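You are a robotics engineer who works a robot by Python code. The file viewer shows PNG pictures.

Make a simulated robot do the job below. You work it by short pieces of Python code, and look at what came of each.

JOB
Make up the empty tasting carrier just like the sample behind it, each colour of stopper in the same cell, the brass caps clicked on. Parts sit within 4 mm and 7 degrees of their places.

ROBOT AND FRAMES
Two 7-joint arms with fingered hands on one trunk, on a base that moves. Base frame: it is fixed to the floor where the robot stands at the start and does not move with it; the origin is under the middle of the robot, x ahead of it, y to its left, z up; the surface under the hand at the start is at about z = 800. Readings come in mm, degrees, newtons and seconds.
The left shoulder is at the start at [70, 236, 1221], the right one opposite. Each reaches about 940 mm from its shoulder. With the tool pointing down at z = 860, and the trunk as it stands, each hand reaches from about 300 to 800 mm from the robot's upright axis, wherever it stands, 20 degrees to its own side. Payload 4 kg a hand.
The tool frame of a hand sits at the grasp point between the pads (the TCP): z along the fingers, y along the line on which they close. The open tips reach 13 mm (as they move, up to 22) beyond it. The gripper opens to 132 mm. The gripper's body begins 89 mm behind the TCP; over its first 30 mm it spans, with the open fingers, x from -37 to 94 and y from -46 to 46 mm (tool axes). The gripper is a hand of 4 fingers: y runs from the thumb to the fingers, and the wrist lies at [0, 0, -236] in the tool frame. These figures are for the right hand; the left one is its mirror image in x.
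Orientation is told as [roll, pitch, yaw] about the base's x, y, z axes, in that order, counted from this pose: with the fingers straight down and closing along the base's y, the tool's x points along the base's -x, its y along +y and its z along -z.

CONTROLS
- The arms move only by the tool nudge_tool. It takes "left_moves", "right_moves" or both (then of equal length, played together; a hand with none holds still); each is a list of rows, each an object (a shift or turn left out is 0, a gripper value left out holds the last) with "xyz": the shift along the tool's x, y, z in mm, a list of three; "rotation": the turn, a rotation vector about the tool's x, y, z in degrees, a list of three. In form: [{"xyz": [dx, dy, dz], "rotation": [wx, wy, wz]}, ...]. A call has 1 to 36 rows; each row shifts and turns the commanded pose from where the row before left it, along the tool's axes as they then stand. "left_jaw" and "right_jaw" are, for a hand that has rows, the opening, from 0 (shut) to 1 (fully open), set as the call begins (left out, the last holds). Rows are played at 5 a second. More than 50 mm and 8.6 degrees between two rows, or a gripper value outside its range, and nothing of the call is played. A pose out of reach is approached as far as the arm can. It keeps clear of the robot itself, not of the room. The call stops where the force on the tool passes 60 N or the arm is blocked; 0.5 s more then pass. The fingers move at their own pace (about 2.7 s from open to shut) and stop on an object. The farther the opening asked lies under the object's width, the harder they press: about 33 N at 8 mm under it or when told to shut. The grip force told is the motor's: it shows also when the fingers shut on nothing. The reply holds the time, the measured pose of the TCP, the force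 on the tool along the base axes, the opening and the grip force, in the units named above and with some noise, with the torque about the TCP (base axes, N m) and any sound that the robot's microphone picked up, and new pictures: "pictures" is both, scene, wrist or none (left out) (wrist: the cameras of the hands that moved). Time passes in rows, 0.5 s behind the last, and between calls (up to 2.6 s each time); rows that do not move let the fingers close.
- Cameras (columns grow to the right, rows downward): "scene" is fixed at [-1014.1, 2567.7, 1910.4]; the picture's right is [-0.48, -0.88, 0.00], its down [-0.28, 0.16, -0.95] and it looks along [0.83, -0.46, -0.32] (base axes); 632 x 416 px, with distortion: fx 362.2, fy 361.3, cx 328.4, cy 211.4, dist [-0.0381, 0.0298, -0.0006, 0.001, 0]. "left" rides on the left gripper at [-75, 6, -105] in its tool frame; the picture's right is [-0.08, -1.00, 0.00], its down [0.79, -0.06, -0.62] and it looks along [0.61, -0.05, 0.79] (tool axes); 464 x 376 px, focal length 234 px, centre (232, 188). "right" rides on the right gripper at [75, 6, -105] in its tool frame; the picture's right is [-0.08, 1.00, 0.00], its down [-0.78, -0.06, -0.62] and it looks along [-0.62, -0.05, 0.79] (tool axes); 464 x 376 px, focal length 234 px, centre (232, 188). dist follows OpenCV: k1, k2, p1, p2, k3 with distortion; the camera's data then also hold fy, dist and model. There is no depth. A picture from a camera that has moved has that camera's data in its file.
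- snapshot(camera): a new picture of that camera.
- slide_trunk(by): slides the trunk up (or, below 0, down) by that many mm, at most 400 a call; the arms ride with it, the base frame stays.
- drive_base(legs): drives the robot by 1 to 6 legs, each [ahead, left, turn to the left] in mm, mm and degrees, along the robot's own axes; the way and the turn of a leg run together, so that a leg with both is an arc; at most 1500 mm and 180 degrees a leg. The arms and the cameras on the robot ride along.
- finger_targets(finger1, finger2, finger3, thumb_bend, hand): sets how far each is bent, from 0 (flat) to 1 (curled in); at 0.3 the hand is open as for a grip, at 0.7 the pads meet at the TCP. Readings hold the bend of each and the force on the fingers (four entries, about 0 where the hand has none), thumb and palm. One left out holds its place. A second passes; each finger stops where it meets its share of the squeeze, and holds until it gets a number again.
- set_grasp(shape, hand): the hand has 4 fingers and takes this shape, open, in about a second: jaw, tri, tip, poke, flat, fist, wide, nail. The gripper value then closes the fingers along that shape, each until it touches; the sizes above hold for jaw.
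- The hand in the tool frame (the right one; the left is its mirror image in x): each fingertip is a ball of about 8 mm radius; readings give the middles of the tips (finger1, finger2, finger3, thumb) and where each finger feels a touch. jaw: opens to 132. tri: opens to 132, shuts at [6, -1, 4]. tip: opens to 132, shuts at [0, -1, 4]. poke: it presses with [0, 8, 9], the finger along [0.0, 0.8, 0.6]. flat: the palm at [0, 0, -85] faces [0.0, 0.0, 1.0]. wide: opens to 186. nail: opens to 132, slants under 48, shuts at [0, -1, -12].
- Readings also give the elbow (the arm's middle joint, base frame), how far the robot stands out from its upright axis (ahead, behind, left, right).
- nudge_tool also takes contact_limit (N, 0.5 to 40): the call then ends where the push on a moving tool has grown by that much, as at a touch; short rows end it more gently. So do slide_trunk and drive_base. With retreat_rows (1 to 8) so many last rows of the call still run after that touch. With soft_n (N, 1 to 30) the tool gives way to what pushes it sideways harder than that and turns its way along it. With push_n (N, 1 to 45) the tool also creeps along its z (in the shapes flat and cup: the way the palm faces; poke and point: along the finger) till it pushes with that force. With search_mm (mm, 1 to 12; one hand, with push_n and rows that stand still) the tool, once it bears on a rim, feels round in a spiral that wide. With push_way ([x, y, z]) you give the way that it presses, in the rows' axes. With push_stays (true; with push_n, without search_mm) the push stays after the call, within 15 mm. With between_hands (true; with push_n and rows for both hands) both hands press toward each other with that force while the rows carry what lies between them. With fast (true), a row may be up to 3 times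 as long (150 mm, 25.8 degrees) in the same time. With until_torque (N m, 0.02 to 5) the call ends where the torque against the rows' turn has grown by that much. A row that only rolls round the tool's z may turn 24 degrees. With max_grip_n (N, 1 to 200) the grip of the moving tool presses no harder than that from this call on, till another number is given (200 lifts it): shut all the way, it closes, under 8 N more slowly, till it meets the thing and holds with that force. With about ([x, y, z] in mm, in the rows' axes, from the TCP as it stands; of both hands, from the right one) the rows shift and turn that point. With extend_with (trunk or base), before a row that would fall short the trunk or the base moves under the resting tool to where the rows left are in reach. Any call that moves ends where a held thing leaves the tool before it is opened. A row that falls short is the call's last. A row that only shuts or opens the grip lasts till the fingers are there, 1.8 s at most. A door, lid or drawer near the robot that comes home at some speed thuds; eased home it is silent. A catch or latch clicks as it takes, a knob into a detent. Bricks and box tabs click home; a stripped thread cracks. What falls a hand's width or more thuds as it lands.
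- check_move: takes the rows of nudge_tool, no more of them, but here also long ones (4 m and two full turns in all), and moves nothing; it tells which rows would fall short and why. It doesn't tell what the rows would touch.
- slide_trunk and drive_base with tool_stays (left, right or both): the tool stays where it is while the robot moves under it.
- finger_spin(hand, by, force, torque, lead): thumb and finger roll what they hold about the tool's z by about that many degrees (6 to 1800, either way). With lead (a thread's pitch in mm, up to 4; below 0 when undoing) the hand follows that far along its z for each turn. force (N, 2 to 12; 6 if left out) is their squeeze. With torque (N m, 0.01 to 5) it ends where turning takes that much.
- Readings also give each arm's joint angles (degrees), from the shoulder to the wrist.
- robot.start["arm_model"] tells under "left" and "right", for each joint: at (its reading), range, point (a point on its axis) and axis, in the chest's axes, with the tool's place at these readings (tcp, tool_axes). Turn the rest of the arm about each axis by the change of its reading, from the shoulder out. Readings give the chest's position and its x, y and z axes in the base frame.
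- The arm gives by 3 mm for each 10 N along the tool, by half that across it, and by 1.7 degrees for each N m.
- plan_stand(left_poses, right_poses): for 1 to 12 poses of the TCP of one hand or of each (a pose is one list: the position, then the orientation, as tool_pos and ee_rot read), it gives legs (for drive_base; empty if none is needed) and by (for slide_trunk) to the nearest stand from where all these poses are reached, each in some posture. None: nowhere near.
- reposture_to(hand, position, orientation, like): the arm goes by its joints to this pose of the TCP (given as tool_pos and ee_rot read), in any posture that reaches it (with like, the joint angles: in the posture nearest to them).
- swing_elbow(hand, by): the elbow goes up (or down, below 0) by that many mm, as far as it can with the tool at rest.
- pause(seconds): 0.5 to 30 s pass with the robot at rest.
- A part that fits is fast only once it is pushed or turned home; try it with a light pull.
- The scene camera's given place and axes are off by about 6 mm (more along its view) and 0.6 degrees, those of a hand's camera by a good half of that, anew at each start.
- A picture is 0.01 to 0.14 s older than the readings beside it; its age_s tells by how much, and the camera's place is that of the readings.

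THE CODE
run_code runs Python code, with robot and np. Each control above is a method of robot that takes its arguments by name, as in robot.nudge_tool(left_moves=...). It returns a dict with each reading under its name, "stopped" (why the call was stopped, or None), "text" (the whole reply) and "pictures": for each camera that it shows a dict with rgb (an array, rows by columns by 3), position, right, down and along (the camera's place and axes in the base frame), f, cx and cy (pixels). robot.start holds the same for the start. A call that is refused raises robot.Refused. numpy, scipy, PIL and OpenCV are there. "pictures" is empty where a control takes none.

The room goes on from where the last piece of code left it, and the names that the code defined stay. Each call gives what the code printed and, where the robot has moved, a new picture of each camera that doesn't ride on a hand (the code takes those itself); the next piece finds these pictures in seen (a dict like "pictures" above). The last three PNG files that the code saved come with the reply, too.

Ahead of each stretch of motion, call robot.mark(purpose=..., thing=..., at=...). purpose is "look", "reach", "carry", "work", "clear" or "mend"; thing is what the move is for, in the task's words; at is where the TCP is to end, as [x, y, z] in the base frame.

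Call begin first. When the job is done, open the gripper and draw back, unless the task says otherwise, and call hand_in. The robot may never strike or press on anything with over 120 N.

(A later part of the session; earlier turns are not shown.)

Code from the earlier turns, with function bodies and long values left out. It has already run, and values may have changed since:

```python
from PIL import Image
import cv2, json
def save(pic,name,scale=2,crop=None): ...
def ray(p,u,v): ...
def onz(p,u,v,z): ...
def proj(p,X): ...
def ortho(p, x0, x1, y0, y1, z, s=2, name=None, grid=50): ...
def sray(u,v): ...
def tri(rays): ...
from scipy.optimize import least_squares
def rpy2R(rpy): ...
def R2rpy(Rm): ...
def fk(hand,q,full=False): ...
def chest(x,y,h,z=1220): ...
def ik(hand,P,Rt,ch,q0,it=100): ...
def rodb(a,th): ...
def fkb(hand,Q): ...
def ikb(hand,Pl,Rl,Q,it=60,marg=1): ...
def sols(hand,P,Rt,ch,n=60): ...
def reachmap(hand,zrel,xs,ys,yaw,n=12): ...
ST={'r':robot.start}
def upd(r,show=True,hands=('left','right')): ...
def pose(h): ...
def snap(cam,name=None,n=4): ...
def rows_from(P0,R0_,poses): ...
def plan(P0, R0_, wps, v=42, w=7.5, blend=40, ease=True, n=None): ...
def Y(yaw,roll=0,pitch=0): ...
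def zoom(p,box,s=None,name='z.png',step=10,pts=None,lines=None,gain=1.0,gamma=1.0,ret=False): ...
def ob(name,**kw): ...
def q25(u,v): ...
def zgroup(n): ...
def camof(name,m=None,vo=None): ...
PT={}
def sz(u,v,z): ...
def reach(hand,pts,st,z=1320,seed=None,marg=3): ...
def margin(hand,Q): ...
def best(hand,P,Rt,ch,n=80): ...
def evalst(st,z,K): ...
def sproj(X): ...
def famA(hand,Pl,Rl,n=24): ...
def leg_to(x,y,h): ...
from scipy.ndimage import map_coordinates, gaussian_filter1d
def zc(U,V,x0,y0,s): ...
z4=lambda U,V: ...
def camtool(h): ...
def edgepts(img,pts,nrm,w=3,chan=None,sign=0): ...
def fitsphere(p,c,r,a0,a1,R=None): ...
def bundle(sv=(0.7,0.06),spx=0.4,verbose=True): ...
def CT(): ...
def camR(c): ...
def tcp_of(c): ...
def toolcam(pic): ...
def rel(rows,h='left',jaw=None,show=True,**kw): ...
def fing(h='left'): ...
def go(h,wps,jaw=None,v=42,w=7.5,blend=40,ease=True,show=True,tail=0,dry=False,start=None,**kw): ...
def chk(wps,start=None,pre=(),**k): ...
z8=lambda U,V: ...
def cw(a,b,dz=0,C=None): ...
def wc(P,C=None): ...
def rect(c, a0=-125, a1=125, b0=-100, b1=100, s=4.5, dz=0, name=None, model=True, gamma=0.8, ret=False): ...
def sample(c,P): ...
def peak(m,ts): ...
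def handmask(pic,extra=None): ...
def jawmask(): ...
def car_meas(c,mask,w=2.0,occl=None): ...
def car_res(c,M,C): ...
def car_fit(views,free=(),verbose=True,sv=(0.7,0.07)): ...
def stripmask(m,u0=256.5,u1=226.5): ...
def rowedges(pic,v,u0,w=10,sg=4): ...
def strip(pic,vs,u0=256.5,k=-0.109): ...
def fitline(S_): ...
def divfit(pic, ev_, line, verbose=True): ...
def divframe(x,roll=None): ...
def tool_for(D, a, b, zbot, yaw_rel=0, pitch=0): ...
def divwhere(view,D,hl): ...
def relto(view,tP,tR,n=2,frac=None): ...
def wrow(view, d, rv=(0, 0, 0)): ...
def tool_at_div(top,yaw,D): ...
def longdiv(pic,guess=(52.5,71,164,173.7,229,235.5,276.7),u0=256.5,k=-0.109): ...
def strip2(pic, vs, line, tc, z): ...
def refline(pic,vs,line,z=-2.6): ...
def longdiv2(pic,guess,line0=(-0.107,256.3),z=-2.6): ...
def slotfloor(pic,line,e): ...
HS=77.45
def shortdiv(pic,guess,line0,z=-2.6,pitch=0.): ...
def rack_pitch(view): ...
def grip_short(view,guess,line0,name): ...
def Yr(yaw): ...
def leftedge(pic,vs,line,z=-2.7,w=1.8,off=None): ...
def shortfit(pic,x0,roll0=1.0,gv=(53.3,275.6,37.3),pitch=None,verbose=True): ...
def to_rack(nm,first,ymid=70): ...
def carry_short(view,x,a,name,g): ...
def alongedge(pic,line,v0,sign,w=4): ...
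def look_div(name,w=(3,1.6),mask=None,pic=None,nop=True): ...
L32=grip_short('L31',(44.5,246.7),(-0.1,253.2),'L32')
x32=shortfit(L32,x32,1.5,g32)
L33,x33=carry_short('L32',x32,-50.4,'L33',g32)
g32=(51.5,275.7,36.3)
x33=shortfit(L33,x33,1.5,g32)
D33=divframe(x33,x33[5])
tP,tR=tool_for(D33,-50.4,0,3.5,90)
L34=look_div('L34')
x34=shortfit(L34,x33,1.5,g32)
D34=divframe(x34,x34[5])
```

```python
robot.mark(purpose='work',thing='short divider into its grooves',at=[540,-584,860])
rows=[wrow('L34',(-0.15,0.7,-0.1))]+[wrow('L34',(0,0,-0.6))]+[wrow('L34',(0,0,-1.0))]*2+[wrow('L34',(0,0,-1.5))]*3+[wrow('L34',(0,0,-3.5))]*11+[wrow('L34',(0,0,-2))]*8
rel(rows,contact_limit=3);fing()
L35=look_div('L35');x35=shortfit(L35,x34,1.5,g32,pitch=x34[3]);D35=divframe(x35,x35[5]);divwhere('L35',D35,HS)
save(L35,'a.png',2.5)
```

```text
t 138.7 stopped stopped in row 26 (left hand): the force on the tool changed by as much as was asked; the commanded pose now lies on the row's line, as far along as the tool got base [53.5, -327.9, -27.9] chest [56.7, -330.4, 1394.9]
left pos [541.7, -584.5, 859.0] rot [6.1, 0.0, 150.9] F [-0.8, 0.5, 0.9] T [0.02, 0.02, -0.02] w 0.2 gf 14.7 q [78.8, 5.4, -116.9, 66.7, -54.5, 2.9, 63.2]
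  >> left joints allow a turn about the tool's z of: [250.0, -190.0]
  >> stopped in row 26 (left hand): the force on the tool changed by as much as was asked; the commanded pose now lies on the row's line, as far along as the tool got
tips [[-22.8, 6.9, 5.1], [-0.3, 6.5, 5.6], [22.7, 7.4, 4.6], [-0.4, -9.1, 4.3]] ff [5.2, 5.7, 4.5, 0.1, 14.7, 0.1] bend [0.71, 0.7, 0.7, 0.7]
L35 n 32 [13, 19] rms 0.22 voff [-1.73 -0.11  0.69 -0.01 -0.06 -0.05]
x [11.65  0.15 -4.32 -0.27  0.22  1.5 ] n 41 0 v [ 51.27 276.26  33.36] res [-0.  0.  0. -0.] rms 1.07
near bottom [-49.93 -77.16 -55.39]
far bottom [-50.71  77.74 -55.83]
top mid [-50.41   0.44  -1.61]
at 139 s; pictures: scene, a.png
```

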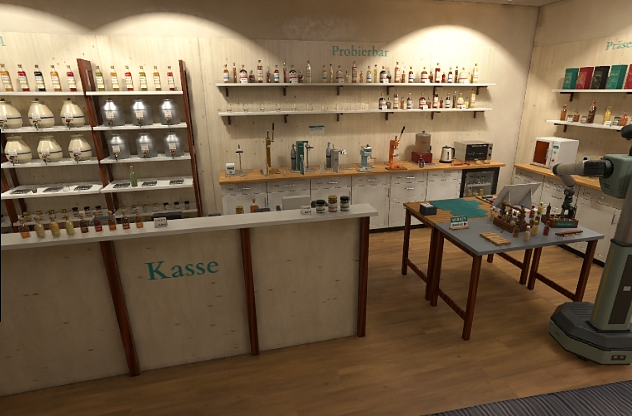

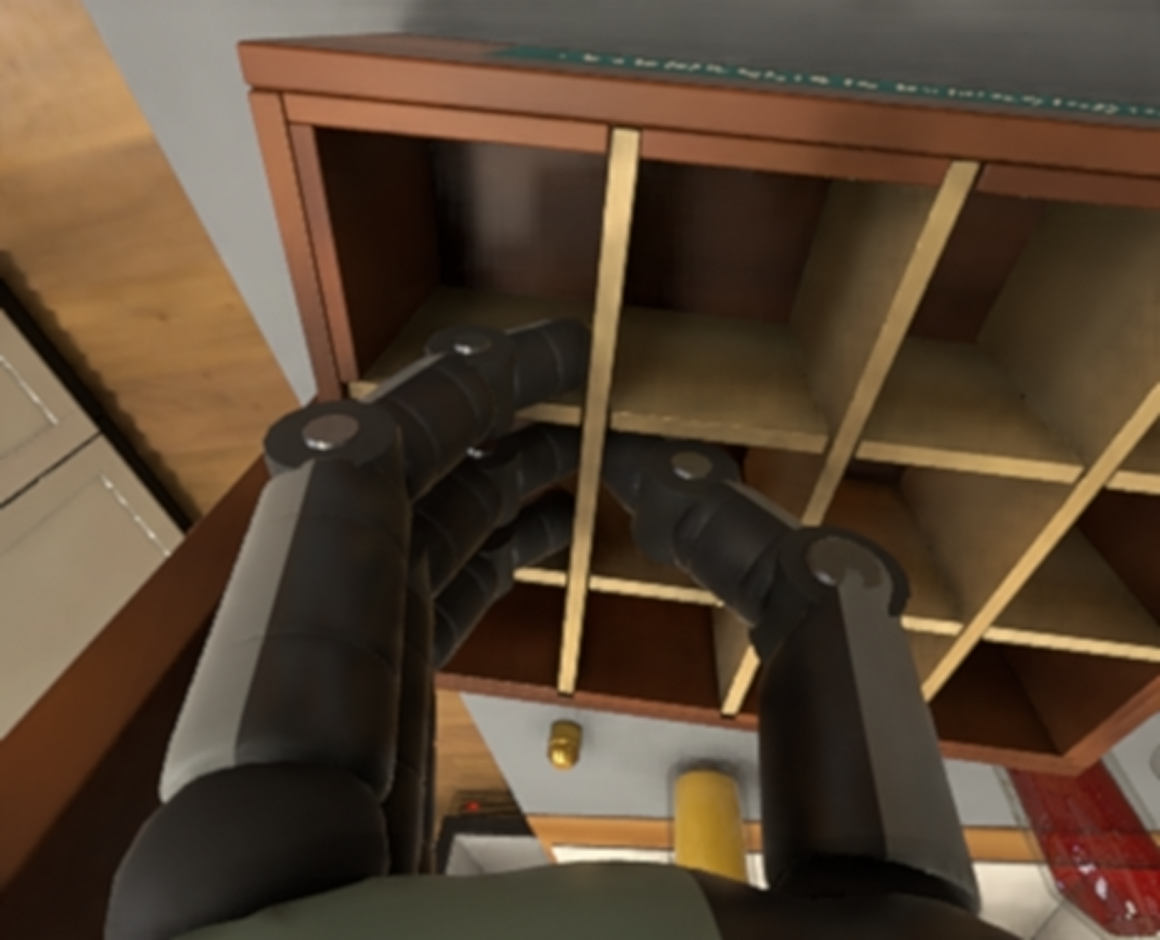

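```python
def sideview(c,P,z0=795,z1=935,hw=35,s=7):
    # picture warped onto the upright plane through P that faces the camera
    d=np.array(P[:2])-c['position'][:2];d/=np.linalg.norm(d);n=np.array([d[1],-d[0]])
    Tt,Z=np.meshgrid(np.arange(-hw,hw,1/s),np.arange(z1,z0,-1/s))
    uv=proj(c,np.stack([P[0]+Tt*n[0],P[1]+Tt*n[1],Z],-1)).astype(np.float32);im=cv2.remap(c['rgb'],uv[...,0],uv[...,1],cv2.INTER_CUBIC)
    im=(255*(im/255.)**0.8).astype(np.uint8)
    for z in range(int(np.ceil(z0/10)*10),z1,10):
        y=int((z1-z)*s);cv2.line(im,(0,y),(8,y),(0,255,255));cv2.putText(im,str(z),(10,y+4),0,.4,(0,255,255))
    for t in range(-30,31,10):
        x=int((t+hw)*s);cv2.line(im,(x,0),(x,8),(0,255,255));cv2.putText(im,str(t),(x-8,20),0,.4,(0,255,255))
    return im
Image.fromarray(np.hstack([sideview(camof('L26'),PT['y2'],s=6),sideview(camof('L4'),PT['k1'],s=6),sideview(camof('L21'),PT['g2'],s=6)])).save('a.png')
Image.fromarray(np.hstack([sideview(camof('L19'),PT['k1'],s=6),sideview(camof('L19'),PT['w1'],s=6),sideview(camof('L8'),PT['y2'],s=6)])).save('b.png')
for v,b in(('L26','y2'),('L4','k1'),('L21','g2'),('L19','k1'),('L8','y2')):
    d=PT[b]-camof(v)['position'];print(v,b,d,np.degrees(np.arctan2(-d[2],np.hypot(*d[:2]))))
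```

```text
L26 y2 [ 307.67 -133.88 -122.35] 20.034202682676565
L4 k1 [-102.48 -257.62 -161.67] 30.246836987097915
L21 g2 [ -22.99  181.57 -117.09] 32.609589787095125
L19 k1 [  10.53 -292.5   -64.95] 12.512230384018936
L8 y2 [ 151.32 -186.37 -256.25] 46.86780859267909
at 139 s; pictures: a.png, b.png
```

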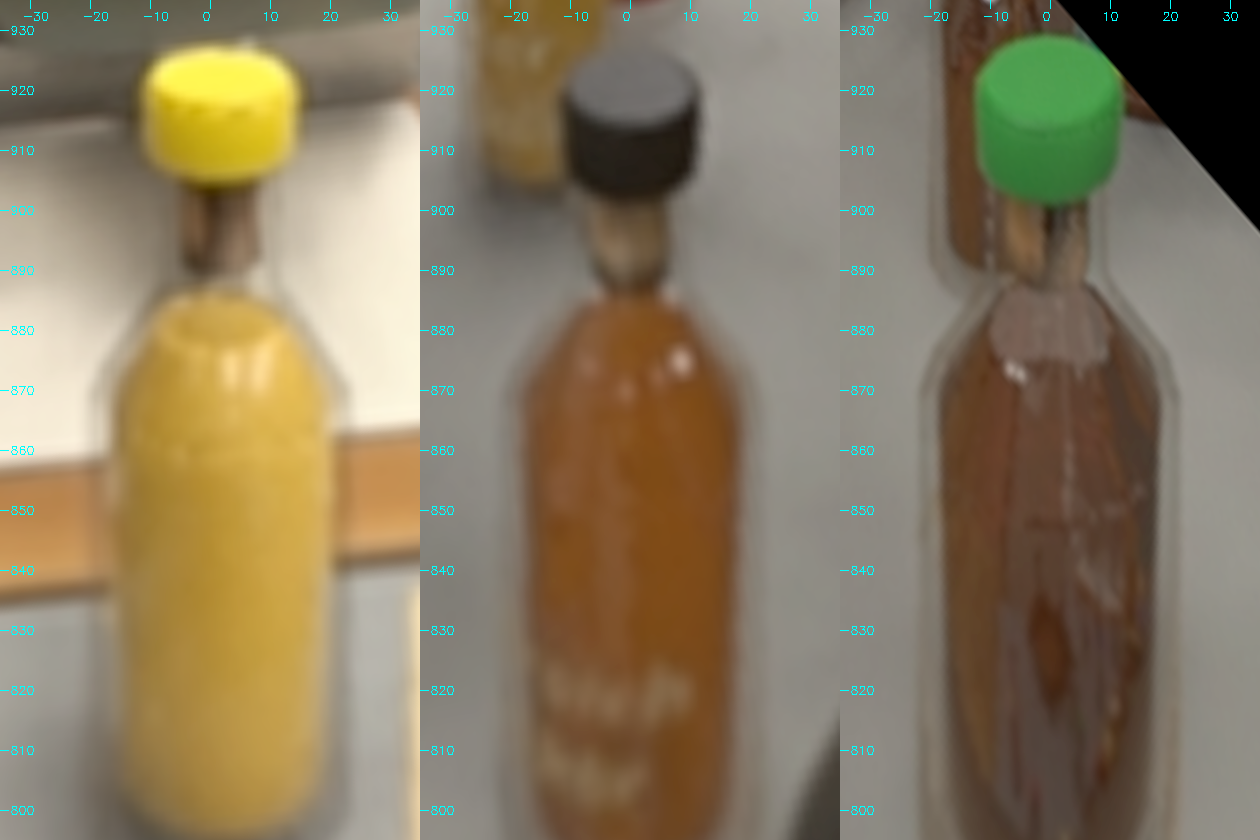

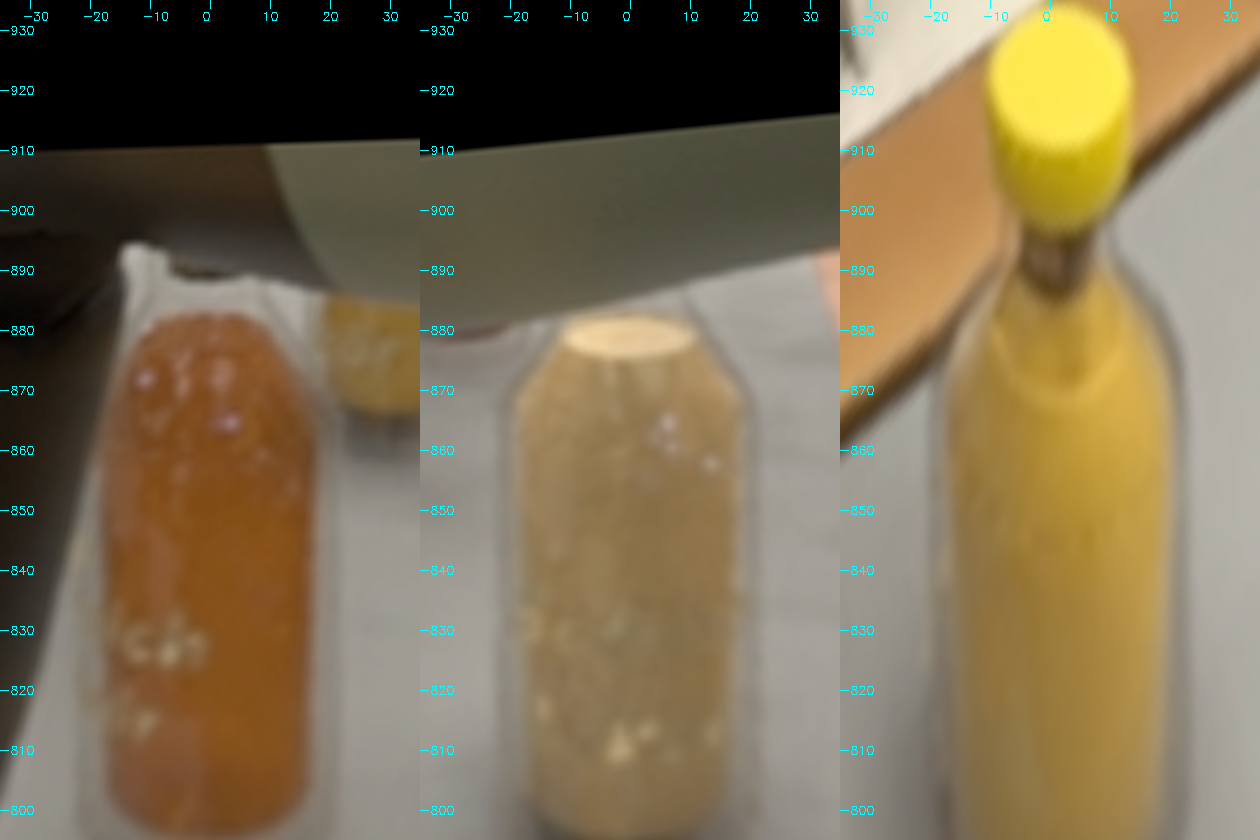

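```python
robot.mark(purpose='clear',thing='short divider',at=[585,-540,1040])
rel([(0,0,0)]*2,jaw=0.085,show=False)
P0,R0_=pose('left')
go('left',[(P0+[0,0,70],R0_),(P0+[8,14,150],Y(153,3)),((600,-525,1042),Y(165))],v=40,blend=35)
robot.mark(purpose='reach',thing='blue-stoppered bottle',at=[767,-295,950])
upd(robot.set_grasp(shape='tip',hand='left'),hands=('left',));fing()
L36=snap('left','L36');save(L36,'a.png',2.5);S2=snap('scene');save(S2,'b.png',8,(500,150,620,250))
```

```text
t 142.4 stopped None base [53.5, -327.9, -27.9] chest [56.0, -332.0, 1396.2]
left pos [600.3, -523.0, 1042.6] rot [0.4, -0.1, 165.2] F [0.8, 0.2, 0.9] T [-0.01, 0.0, -0.01] w 11.7 gf 0.1 q [98.8, 16.6, -111.9, 83.4, -71.3, 10.5, 80.0]
  >> left joints allow a turn about the tool's z of: [270.0, -90.0]
t 143.3 stopped None base [53.5, -327.9, -27.9] chest [55.9, -332.1, 1396.2]
left pos [599.9, -523.4, 1042.5] rot [0.3, -0.1, 165.1] F [-0.4, 0.7, 0.4] T [-0.02, -0.02, 0.0] w 130.9 gf 0.1 q [98.8, 16.5, -111.9, 83.4, -71.3, 10.5, 80.0]
tips [[-22.2, 99.5, -8.5], [-0.2, 71.3, 6.2], [23.6, 99.0, -9.0], [0.0, -71.4, 5.4]] ff [0.1, 0.0, 0.0, 0.0, 0.0, 0.0] bend [0.05, 0.31, 0.05, 0.32]
at 143 s; pictures: scene, a.png, b.png
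```

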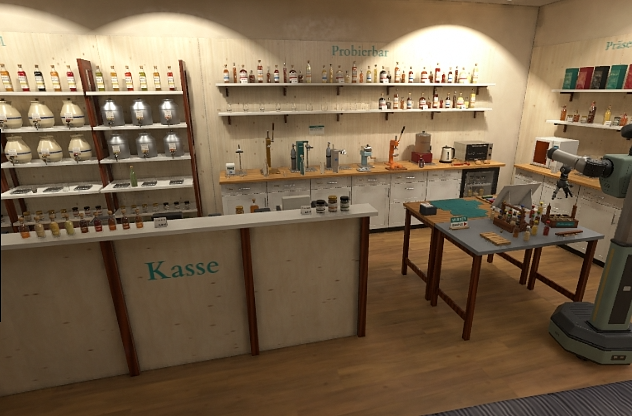

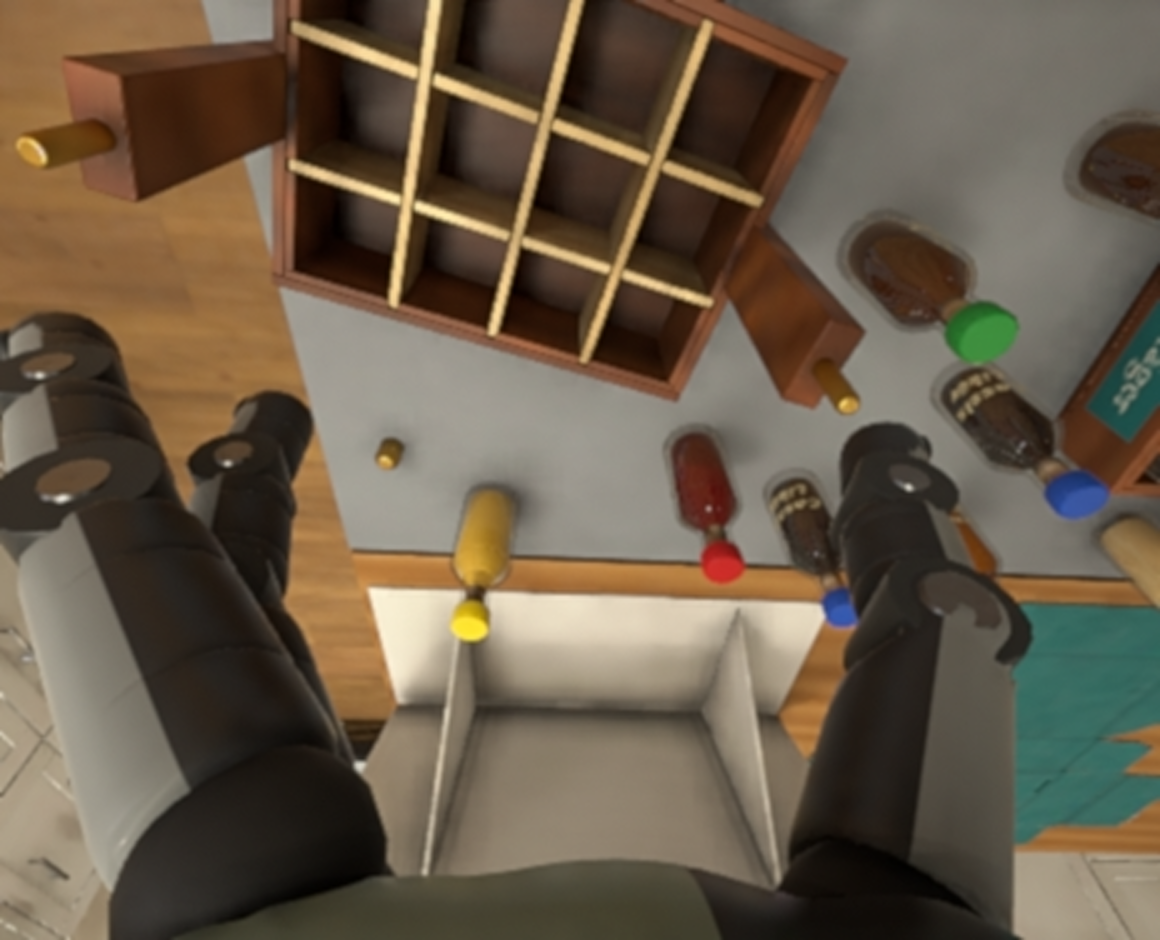

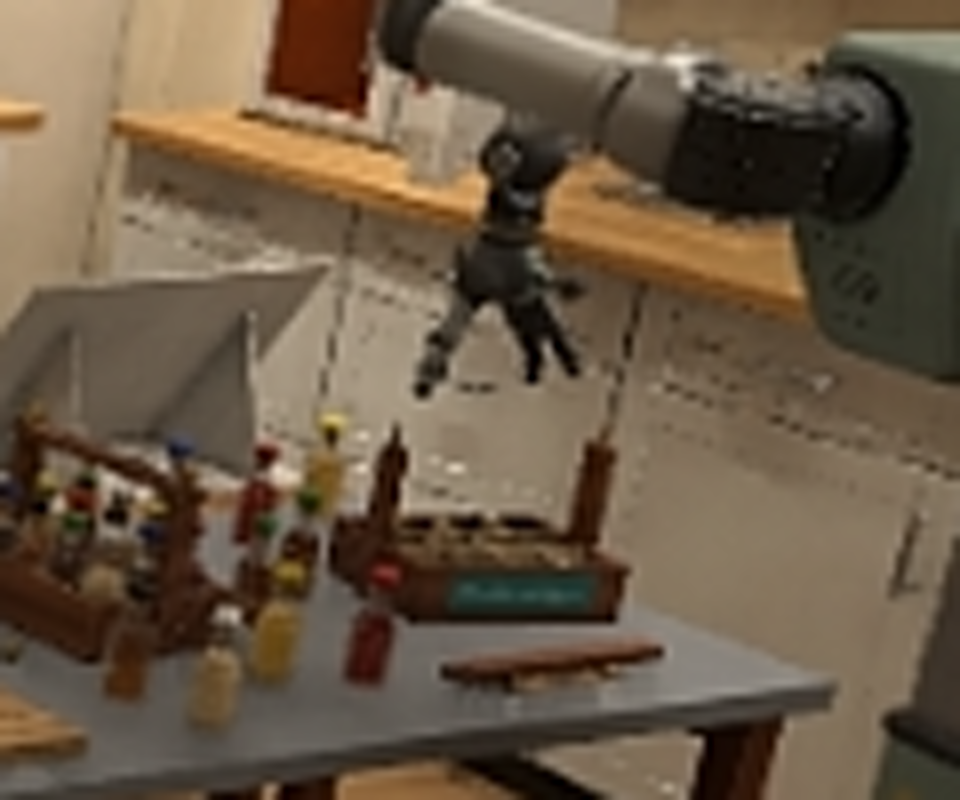

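```python
look_div('L36',w=(3,1.6),pic=L36,mask=np.pad(np.zeros((160,464),np.uint8),((0,216),(0,0)),constant_values=1))
zoom(L36,(240,100,464,260),5.3,'a.png');zoom(L36,(0,10,200,270),4.2,'b.png')
c=camof('L2');s1=onz(c,233.3,158.5,865);s2=onz(c,346.5,165.5,865);print(s1,s2,np.linalg.norm(s1-s2),np.degrees(np.arctan2(*(s2-s1)[1::-1])))
```

```text
L36 n 76 [35, 41] rms 0.2 voff [-1.31 -0.76  0.66 -0.03 -0.06  0.05]
[648.84 -13.55 865.  ] [858.93 -62.42 865.  ] 215.7045381484711 -13.095903273171952
at 143 s; pictures: a.png, b.png
```

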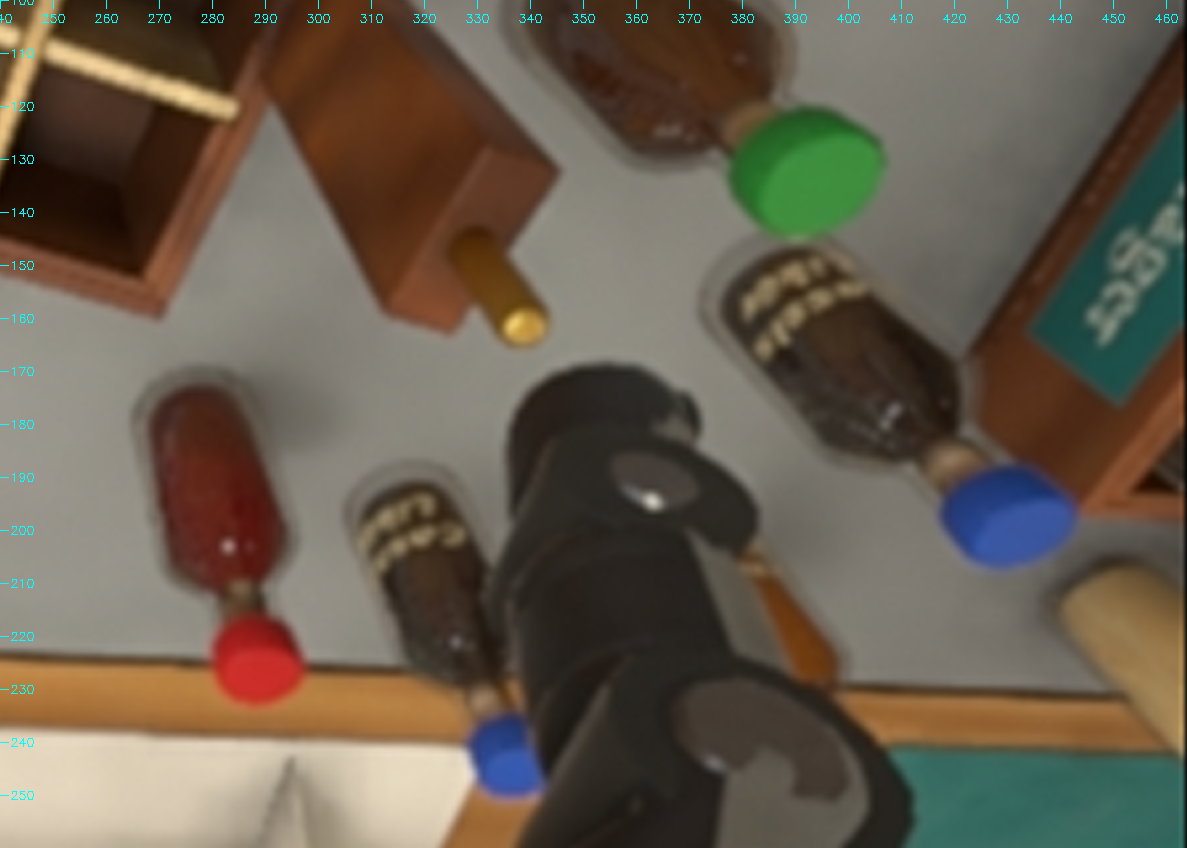

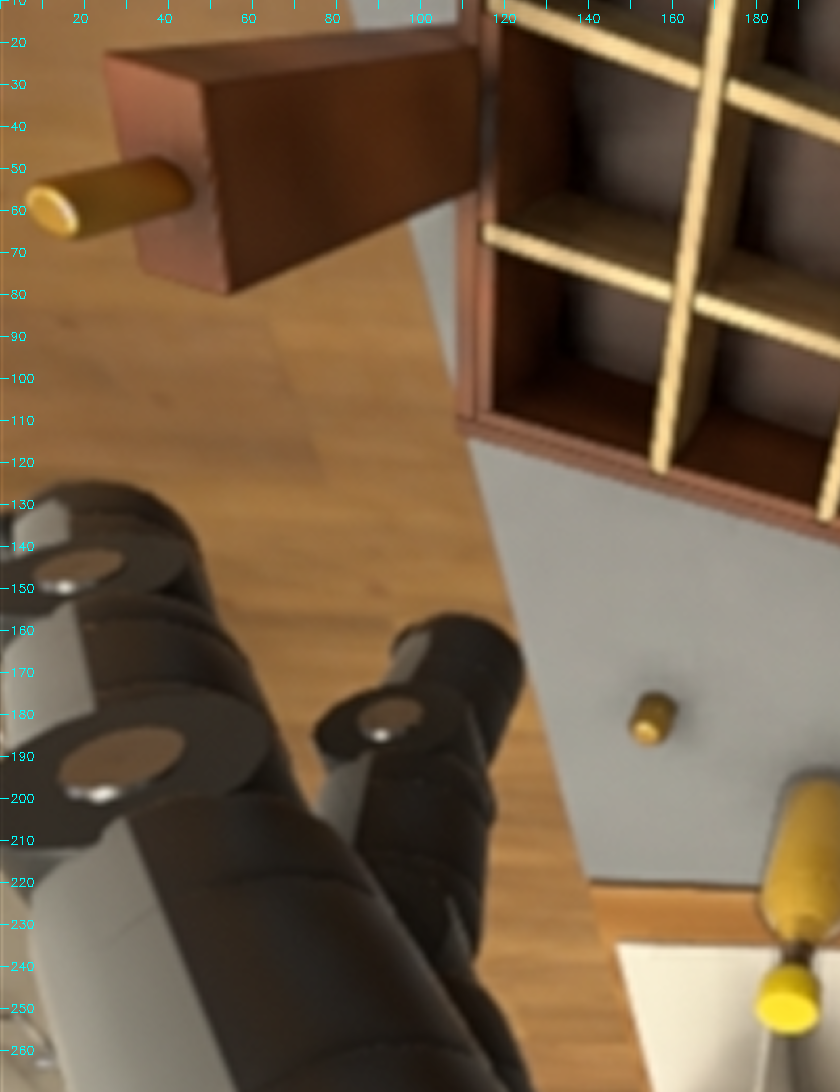

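```python
za=lambda U,V:zc(U,V,240,100,5.3);zb=lambda U,V:zc(U,V,0,10,4.2)
pL,e1=tri([ray(camof('L36'),*za(524,326)),ray(camof('L8'),*z8(483,197)),ray(camof('L21'),172/2.6,763/2.6)]);pR,e2=tri([ray(camof('L36'),*zb(53,212)),ray(camof('L8'),*q25(497,617)),ray(camof('R0'),69,213.2)])
print('pins',wc(pL),e1,wc(pR),e2)
c=camof('L36')
for nm,uv,a in[('Lpost in',za(486,146),103),('Lpost in',za(384,314),103),('Rpost in',zb(205,85),-103),('Rpost in',zb(229,295),-103)]:
    o,d=ray(c,*uv);qo=wc(o);qd=wc(o+d)-qo;print(nm,qo+qd*(a-qo[0])/qd[0])
for uv in[za(562,173),za(450,335),zb(104,55),zb(142,270)]:print(wc(onz(c,*uv,865.1+104)))
from scipy.spatial import ConvexHull
def cylhull(c,top,ax,r,h,n=48):
    ax=np.array(ax,float);u=np.cross(ax,[1,0,0.]);u/=np.linalg.norm(u);w=np.cross(ax,u);a=np.linspace(0,2*np.pi,n,endpoint=False)
    ring=np.outer(np.cos(a),u)+np.outer(np.sin(a),w)
    P=np.r_[top+(r-.7)*ring,top+ax*.7+r*ring,top+ax*(h-.7)+r*ring,top+ax*h+(r-.7)*ring];uv=proj(c,P);return uv[ConvexHull(uv).vertices]
def resample(poly,n):
    p=np.r_[poly,poly[:1]];s=np.r_[0,np.cumsum(np.linalg.norm(np.diff(p,axis=0),axis=1))];t=np.linspace(0,s[-1],n,endpoint=False)
    f=lambda t:np.c_[np.interp(t%s[-1],s,p[:,0]),np.interp(t%s[-1],s,p[:,1])];q=f(t);d=f(t+1)-f(t-1);d/=np.linalg.norm(d,axis=1)[:,None]
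    nr=np.c_[d[:,1],-d[:,0]];nr*=np.sign(((q-q.mean(0))*nr).sum(1))[:,None];return q,nr
def polydist(poly,E):
    d=np.roll(poly,-1,0)-poly;n=np.c_[d[:,1],-d[:,0]]/np.linalg.norm(d,axis=1)[:,None];n*=np.sign(((poly-poly.mean(0))*n).sum(1))[:,None]
    return np.einsum('ijk,jk->ij',E[:,None]-poly[None],n).max(1)
def colmap(pic,col):
    g=pic['rgb'].astype(float)+3;R_,G_,B_=g[...,0],g[...,1],g[...,2];s=g.sum(2)
    if col=='b':return (B_-R_)/s*400
    if col=='g':return (G_-(R_+B_)/2)/s*400
    if col=='r':return (R_-G_)/s*300
    if col=='y':return (G_-B_)/s*300
    return None
RS,HSt,ZT=12.,13.,921.5
def stopper(c,top0,col,ax=(0,0,-1),zs=1.0,mask=None,r=RS,h=HSt,ws=(6,4,2.5,2),verbose=True):
    top=np.array(top0,float);cm=colmap(c,col)
    for w in ws:
        q,nr=resample(cylhull(c,top,ax,r,h),70);ts=np.arange(-w,w+.01,.2);E=[]
        for p,n in zip(q,nr):
            xy=p+ts[:,None]*n;u=np.round(xy).astype(int)
            if (u<0).any() or (u[:,0]>463).any() or (u[:,1]>375).any() or (mask is not None and mask[u[:,1],u[:,0]].any()):continue
            if cm is not None and w>3:m=-gaussian_filter1d(map_coordinates(cm,[xy[:,1],xy[:,0]],order=1),4,order=1,mode='nearest')*5
            else:m=np.linalg.norm(gaussian_filter1d(np.stack([map_coordinates(c['rgb'][...,k].astype(float),[xy[:,1],xy[:,0]],order=1) for k in range(3)],1),3,axis=0,order=1,mode='nearest')*5,axis=1)
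            t,st=peak(m,ts)
            if t is not None and st>5:E.append(p+t*n)
        E=np.array(E)
        s=least_squares(lambda x:np.r_[polydist(cylhull(c,x,ax,r,h),E)/0.5,(x[2]-top0[2])/zs],top,loss='cauchy');top=s.x
    if verbose:print('stopper',top,'n',len(E),'med res',np.median(abs(s.fun[:-1])*.5).round(2),'mean',np.median(s.fun[:-1]*.5).round(2))
    return top,E
for v,b in[('L36','g2'),('L21','g2'),('L36','b1'),('L36','r2'),('L36','y2'),('L8','y2'),('L26','y2'),('L36','b2'),('L4','k1'),('L2','k1'),('L0','k1'),('L0','w1'),('L2','w1'),('L0','y1'),('L2','y1'),('L0','r1'),('L2','g1')]:
    print(v,b,PT[b],end=' ');stopper(camof(v),np.r_[PT[b][:2],ZT],b[0],zs=0.05,ws=(4,2.5,2))
```

```text
pins [109.89   0.2  130.27] [0.2, 0.4, 0.5] [-109.3     0.36  129.81] [0.7, 0.2, 0.5]
Lpost in [103.   -15.3  106.01]
Lpost in [103.    15.01 106.92]
Rpost in [-103.    -15.48  104.63]
Rpost in [-103.     15.47  105.37]
[117.79 -14.58 103.96]
[117.4   16.48 103.96]
[-117.16  -14.69  103.96]
[-117.18   16.36  103.96]
L36 g2 [ 658.51 -364.4   919.07] stopper [ 658.89 -363.71  921.49] n 70 med res 0.28 mean -0.25
L21 g2 [ 658.51 -364.4   919.07] stopper [ 657.9  -363.06  921.51] n 64 med res 0.21 mean 0.14
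L36 b1 [ 763.07 -294.73  919.07] stopper [ 764.26 -294.14  921.5 ] n 70 med res 0.13 mean -0.12
L36 r2 [ 780.9  -477.2   919.07] stopper [ 781.54 -477.52  921.49] n 70 med res 0.43 mean -0.43
L36 y2 [ 805.64 -633.93  919.07] stopper [ 806.27 -635.64  921.5 ] n 70 med res 0.24 mean -0.09
L8 y2 [ 805.64 -633.93  919.07] stopper [ 805.32 -636.01  921.5 ] n 70 med res 0.26 mean -0.11
L26 y2 [ 805.64 -633.93  919.07] stopper [ 799.75 -633.02  925.1 ] n 70 med res 0.23 mean 0.05
L36 b2 [ 834.86 -405.76  919.07] stopper [ 836.99 -404.81  921.5 ] n 68 med res 0.36 mean -0.06
L4 k1 [571.28  41.5  919.07] stopper [571.31  41.7  921.5 ] n 65 med res 0.26 mean -0.25
L2 k1 [571.28  41.5  919.07] stopper [571.5   41.92 921.5 ] n 70 med res 0.24 mean -0.14
L0 k1 [571.28  41.5  919.07] stopper [570.79  41.52 921.49] n 70 med res 0.4 mean -0.4
L0 w1 [484.71  35.19 919.07] stopper [484.53  35.62 921.5 ] n 70 med res 0.13 mean 0.06
L2 w1 [484.71  35.19 919.07] stopper [484.77  35.55 921.5 ] n 67 med res 0.29 mean -0.03
L0 y1 [ 530.63 -129.24  919.07] stopper [ 529.63 -128.77  921.5 ] n 70 med res 0.16 mean 0.01
L2 y1 [ 530.63 -129.24  919.07] stopper [ 529.76 -129.03  921.5 ] n 70 med res 0.13 mean -0.12
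L0 r1 [ 478.44 -199.03  919.07] stopper [ 477.21 -200.17  921.5 ] n 70 med res 0.24 mean -0.08
L2 g1 [ 631.71 -249.57  919.07] stopper [ 632.58 -249.26  921.5 ] n 70 med res 0.23 mean 0.04
at 143 s; pictures: none, as the robot has not moved
```

```python
BP={'g2':(658.4,-363.4),'b1':(764.3,-294.1),'r2':(781.5,-477.5),'y2':(805.8,-635.8),'b2':(837,-404.8),'k1':(571.3,41.7),'w1':(484.6,35.6),'y1':(529.7,-128.9),'r1':(477.2,-200.2),'g1':(632.6,-249.3),'k2':tuple(PT['k2'][:2]),'w2':tuple(PT['w2'][:2])}
BP={k:np.r_[v,ZT] for k,v in BP.items()};print(BP['k2'],BP['w2'])
sth=np.radians(-13.1);se=np.array([np.cos(sth),np.sin(sth),0]);sf=np.array([np.sin(sth),-np.cos(sth),0]);SC=(s1+s2)/2+83*sf;print(SC)
def sd_box(q,lo,hi):
    d=np.maximum(np.array(lo)-q,q-np.array(hi));return np.linalg.norm(np.maximum(d,0),axis=-1)+np.minimum(d.max(-1),0)
def sd_cyl(P,c,r,z0,z1):
    d=np.stack([np.linalg.norm(P[...,:2]-c[:2],axis=-1)-r,np.maximum(z0-P[...,2],P[...,2]-z1)],-1);return np.linalg.norm(np.maximum(d,0),axis=-1)+np.minimum(d.max(-1),0)
EXTRA={}
def obstacles(P,skip=()):
    D={}
    for k,p in BP.items():
        if k in skip:continue
        D[k]=np.minimum(np.minimum(sd_cyl(P,p,12,p[2]-35,p[2]),sd_cyl(P,p,16,p[2]-50,p[2]-38)),sd_cyl(P,p,21.5,p[2]-120,p[2]-48))
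    q=wc(P);qa=np.stack([abs(q[...,0]),q[...,1],q[...,2]],-1)
    if 'posts' not in skip:D['posts']=np.minimum(sd_box(qa,(103,-15.5,-60),(117,15.5,105)),sd_box(qa,(106.5,-3.5,0),(113.5,3.5,130.3)))
    if 'box' not in skip:D['box']=sd_box(q,(-108.3,-83,-63),(108.3,83,0))
    q=np.stack([(P-SC)@se,(P-SC)@sf,P[...,2]],-1);qa=np.stack([abs(q[...,0]),q[...,1],q[...,2]],-1)
    D['sample']=np.min([sd_box(q,(-108.3,-83,800),(108.3,83,865)),sd_box(q,(-97,-72,800),(97,72,880)),sd_box(q,(-88,-63,800),(88,63,929)),sd_box(q,(-123,-15.5,968),(123,15.5,985)),sd_box(qa,(103,-15.5,800),(117,15.5,975)),sd_box(qa,(102,-8,900),(118,8,1006))],0)
    for k,f in EXTRA.items():
        if k not in skip:D[k]=f(P)
    D['table']=P[...,2]-802
    return D
def chain(pts,n=5):
    out=[]
    for a,b in zip(pts[:-1],pts[1:]):out+=[np.array(a)+(np.array(b)-np.array(a))*t for t in np.linspace(0,1,n)]
    return out
def handspheres(w,shape='tip',held=None):
    S_=[]
    for x in((0,) if shape=='tip' else(-23,0,23)):S_+=chain([(x,w/2+8,5.3,8),(x,25+.44*w,-9,9),(x,37+.34*w,-42,10),(x,35,-87,11)])
    if shape=='tip':
        for x in(-23,23):S_+=chain([(x,99,-9,8),(x,35,-87,11)],10)
    S_+=chain([(0,-w/2-9.5,3.5,10),(0,-20-.48*w,-15,10),(0,-42-.25*w,-42,11),(0,-35,-87,12)])
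    S_+=[(x,y,z,15) for x in(-22,0,22) for y in(-31,0,31) for z in(-104,-130)]+[(-79,8,-108,20),(-55,5,-125,15)]
    if held=='bottle':S_+=[(0,0,z,21.5) for z in(50,65,80,96)]+[(16*np.cos(a),16*np.sin(a),112,5.5) for a in np.arange(0,6.2,.785)]
    elif held is not None:S_+=list(held)
    return np.array(S_,float)
def clearance(start,wps,w,shape='tip',held=None,skip=(),blend=30,label='',show=True):
    ps=[start]+plan(start[0],start[1],wps,6,7.5*6/42,blend,False) if wps else [start];H=handspheres(w,shape,held)
    P=np.array([p+H[:,:3]@R_.T for p,R_ in ps]);D=obstacles(P,skip);out={}
    for k,d in D.items():
        d=d-H[:,3];i,j=np.unravel_index(d.argmin(),d.shape)
        if d.min()<14:out[k]=(round(float(d.min()),1),round(float(i/max(1,len(ps)-1)),2),H[j,:3].round().tolist())
    if show:print(label,'clearance',out)
    return min([v[0] for v in out.values()]+[14])
ROLL=3.0;GD=np.array([0,-0.5,-2.0])   # top of the stopper in the tool frame when gripped
def grip_pose(top,yaw):
    R_=Y(yaw,ROLL);return np.array(top)-R_@GD,R_
for b,yaws in(('b1',(170,190,210,230)),('y1',(60,90,120,150)),('g2',(16,60,106,150,196)),('g1',(16,60,106,150,196)),('r1',(16,60,106)),('k1',(16,60,106,150)),('w1',(16,60,106)),('r2',(16,60,106,150,196))):
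    print(b,[(y,clearance(grip_pose(BP[b],y),[],38,skip=(b,),show=False)) for y in yaws])
gP,gR=grip_pose(BP['b1'],200)
W=[(np.r_[gP[:2]+[-45,-65],1030],Y(192,2)),(gP+[0,0,70],gR),(gP+[0,0,28],gR)]
clearance(pose('left'),W,110);go('left',W,dry=True)
```

```text
[ 872.02 -302.13  921.5 ] [ 931.11 -143.27  921.5 ]
[ 735.07 -118.82  865.  ]
b1 [(170, 14), (190, 14), (210, 14), (230, 14)]
y1 [(60, 14), (90, 14), (120, 7.7), (150, 5.2)]
g2 [(16, 9.2), (60, 14), (106, 14), (150, -12.4), (196, 4.4)]
g1 [(16, 3.3), (60, 14), (106, 14), (150, 14), (196, 9.2)]
r1 [(16, 14), (60, 14), (106, 14)]
k1 [(16, 14), (60, 14), (106, 4.5), (150, 14)]
w1 [(16, 14), (60, 14), (106, 14)]
r2 [(16, 14), (60, 14), (106, 14), (150, 14), (196, 14)]
 clearance {}
10 ['every row is in reach', 'left fingertips at the last pose, as now bent (base frame): [[776.0, -395.0, 963.0], [789.0, -362.0, 947.0], [819.0, -379.0, 963.0], [740.0, -228.0, 940.0]]']
at 143 s; pictures: scene
```

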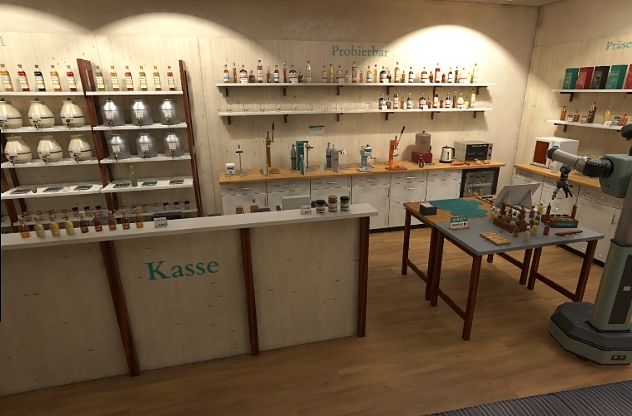

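```python
robot.mark(purpose='reach',thing='blue-stoppered bottle',at=[float(a) for a in gP+[0,0,28]])
go('left',W,jaw=38/132,v=38,tail=1);fing()
L37=snap('left','L37');c=camof('L37');top,E=stopper(c,BP['b1'],'b',zs=0.7)
P,Rt=tcp_of(c);print('in tool',Rt.T@(top-P))
zoom(L37,(0,0,464,376),2.6,'a.png',step=20,pts=E)
```

```text
t 146.2 stopped None base [53.5, -327.9, -27.9] chest [57.6, -329.2, 1391.0]
left pos [764.7, -292.8, 949.1] rot [3.1, 0.5, -160.2] F [-0.1, 0.0, 0.4] T [-0.02, -0.02, 0.04] w 37.8 gf 0.0 q [91.8, 42.3, -119.6, 71.9, -59.9, 9.8, 80.0]
  >> left joints allow a turn about the tool's z of: [260.0, -100.0]
tips [[-23.3, 104.0, -13.4], [-0.2, 25.8, 4.5], [23.0, 102.2, -12.0], [0.5, -29.0, 3.6]] ff [0.0, 0.0, 0.1, 0.1, 0.0, 0.0] bend [0.01, 0.59, 0.02, 0.58]
stopper [ 765.33 -291.72  918.36] n 70 med res 0.21 mean -0.03
in tool [ 1.22 -1.11 30.07]
at 146 s; pictures: scene, a.png
```

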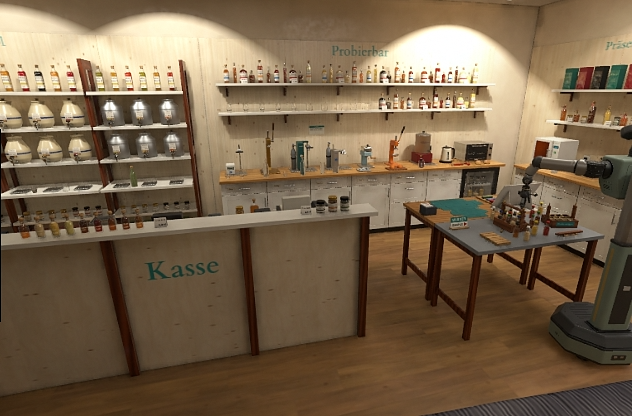

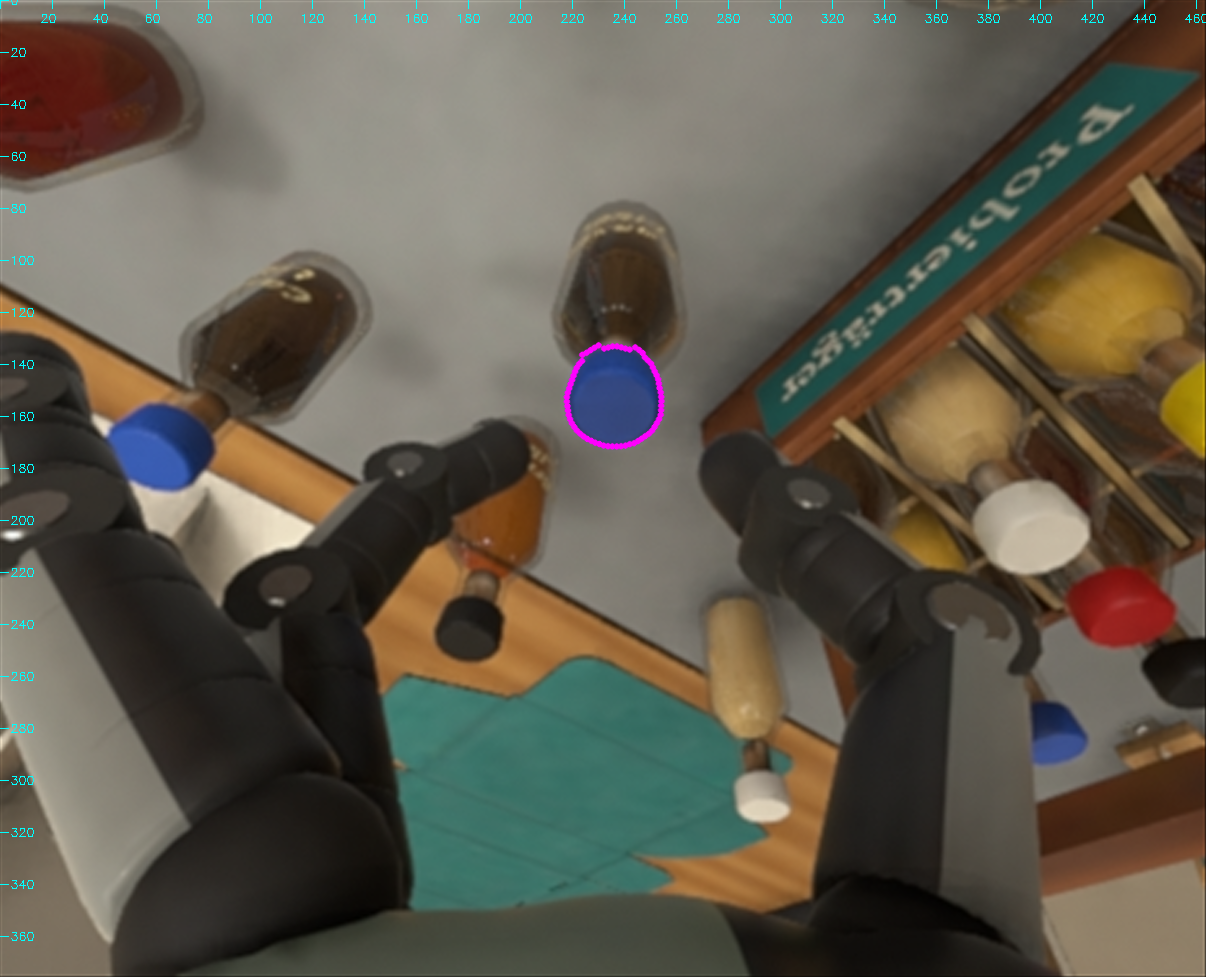

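```python
def fit_r(c,top,E):
    s=least_squares(lambda x:polydist(cylhull(c,np.r_[x[:2],top[2]],(0,0,-1),x[2],x[3]),E)/0.5,np.r_[top[:2],12,13],loss='cauchy');return s.x
print(fit_r(c,np.r_[top[:2],ZT],E))
RS=11.7
def stop_here(view,b,z=ZT):
    c=camof(view);top,E=stopper(c,np.r_[BP[b][:2],z],b[0],zs=0.01,r=RS,h=HSt);P,Rt=tcp_of(c);print('in tool',Rt.T@(top-P),'moved',top-BP[b]);return top,E
top,E=stop_here('L37','b1')
for b in('k2','w2','b2'):
    t,_=stopper(c,BP[b],b[0],zs=0.01,r=RS,ws=(4,2.5,2));print(b,t-BP[b]);BP[b]=(BP[b]+t)/2 if b=='b2' else t
def pick_down(view,top,name,force=15):
    P,Rt=tcp_of(camof(view));yaw=R2rpy(Rt)[2];gP,gR=grip_pose(top,yaw);rows=relto(view,gP,gR,4);print('down',np.round(np.sum(rows,0),2))
    assert np.linalg.norm(np.sum(rows,0)[:2])<9
    rel(rows,contact_limit=4,show=False);print(ST['r']['stopped']);assert not ST['r']['stopped']
    rel([(0,0,0)]*3,jaw=0,max_grip_n=force);fing()
    return snap('left',name)
robot.mark(purpose='reach',thing='blue-stoppered bottle',at=[float(a) for a in gP])
L38=pick_down('L37',top,'L38');zoom(L38,(140,60,340,260),5.5,'a.png')
```

```text
[ 763.37 -292.47   11.86   11.51]
stopper [ 763.62 -292.39  921.5 ] n 70 med res 0.21 mean -0.04
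in tool [-0.59 -0.89 26.93] moved [-0.68  1.71 -0.  ]
stopper [ 873.62 -299.47  921.5 ] n 70 med res 0.29 mean -0.29
k2 [ 1.6   2.66 -0.  ]
stopper [ 929.33 -139.32  921.5 ] n 70 med res 0.17 mean 0.14
w2 [-1.79  3.95  0.  ]
stopper [ 835.89 -403.61  921.5 ] n 70 med res 0.26 mean -0.21
b2 [-1.11  1.19 -0.  ]
down [-0.49 -0.37 28.93  0.1  -0.48 -0.03]
None
t 150.7 stopped None base [53.5, -328.0, -27.9] chest [57.9, -329.4, 1391.0]
left pos [764.5, -294.0, 920.6] rot [2.6, 0.0, -160.1] F [-0.5, 0.5, -0.5] T [0.01, 0.0, -0.01] w 18.3 gf 15.2 q [88.1, 40.0, -119.6, 67.7, -57.8, 10.2, 79.1]
  >> left joints allow a turn about the tool's z of: [260.0, -110.0]
tips [[-23.3, 81.0, 3.0], [-0.4, 15.3, 4.2], [22.8, 83.0, 1.9], [-0.3, -18.1, 2.8]] ff [0.0, 12.6, 0.0, 0.0, 12.6, 0.1] bend [0.23, 0.66, 0.21, 0.64]
at 151 s; pictures: scene, a.png
```

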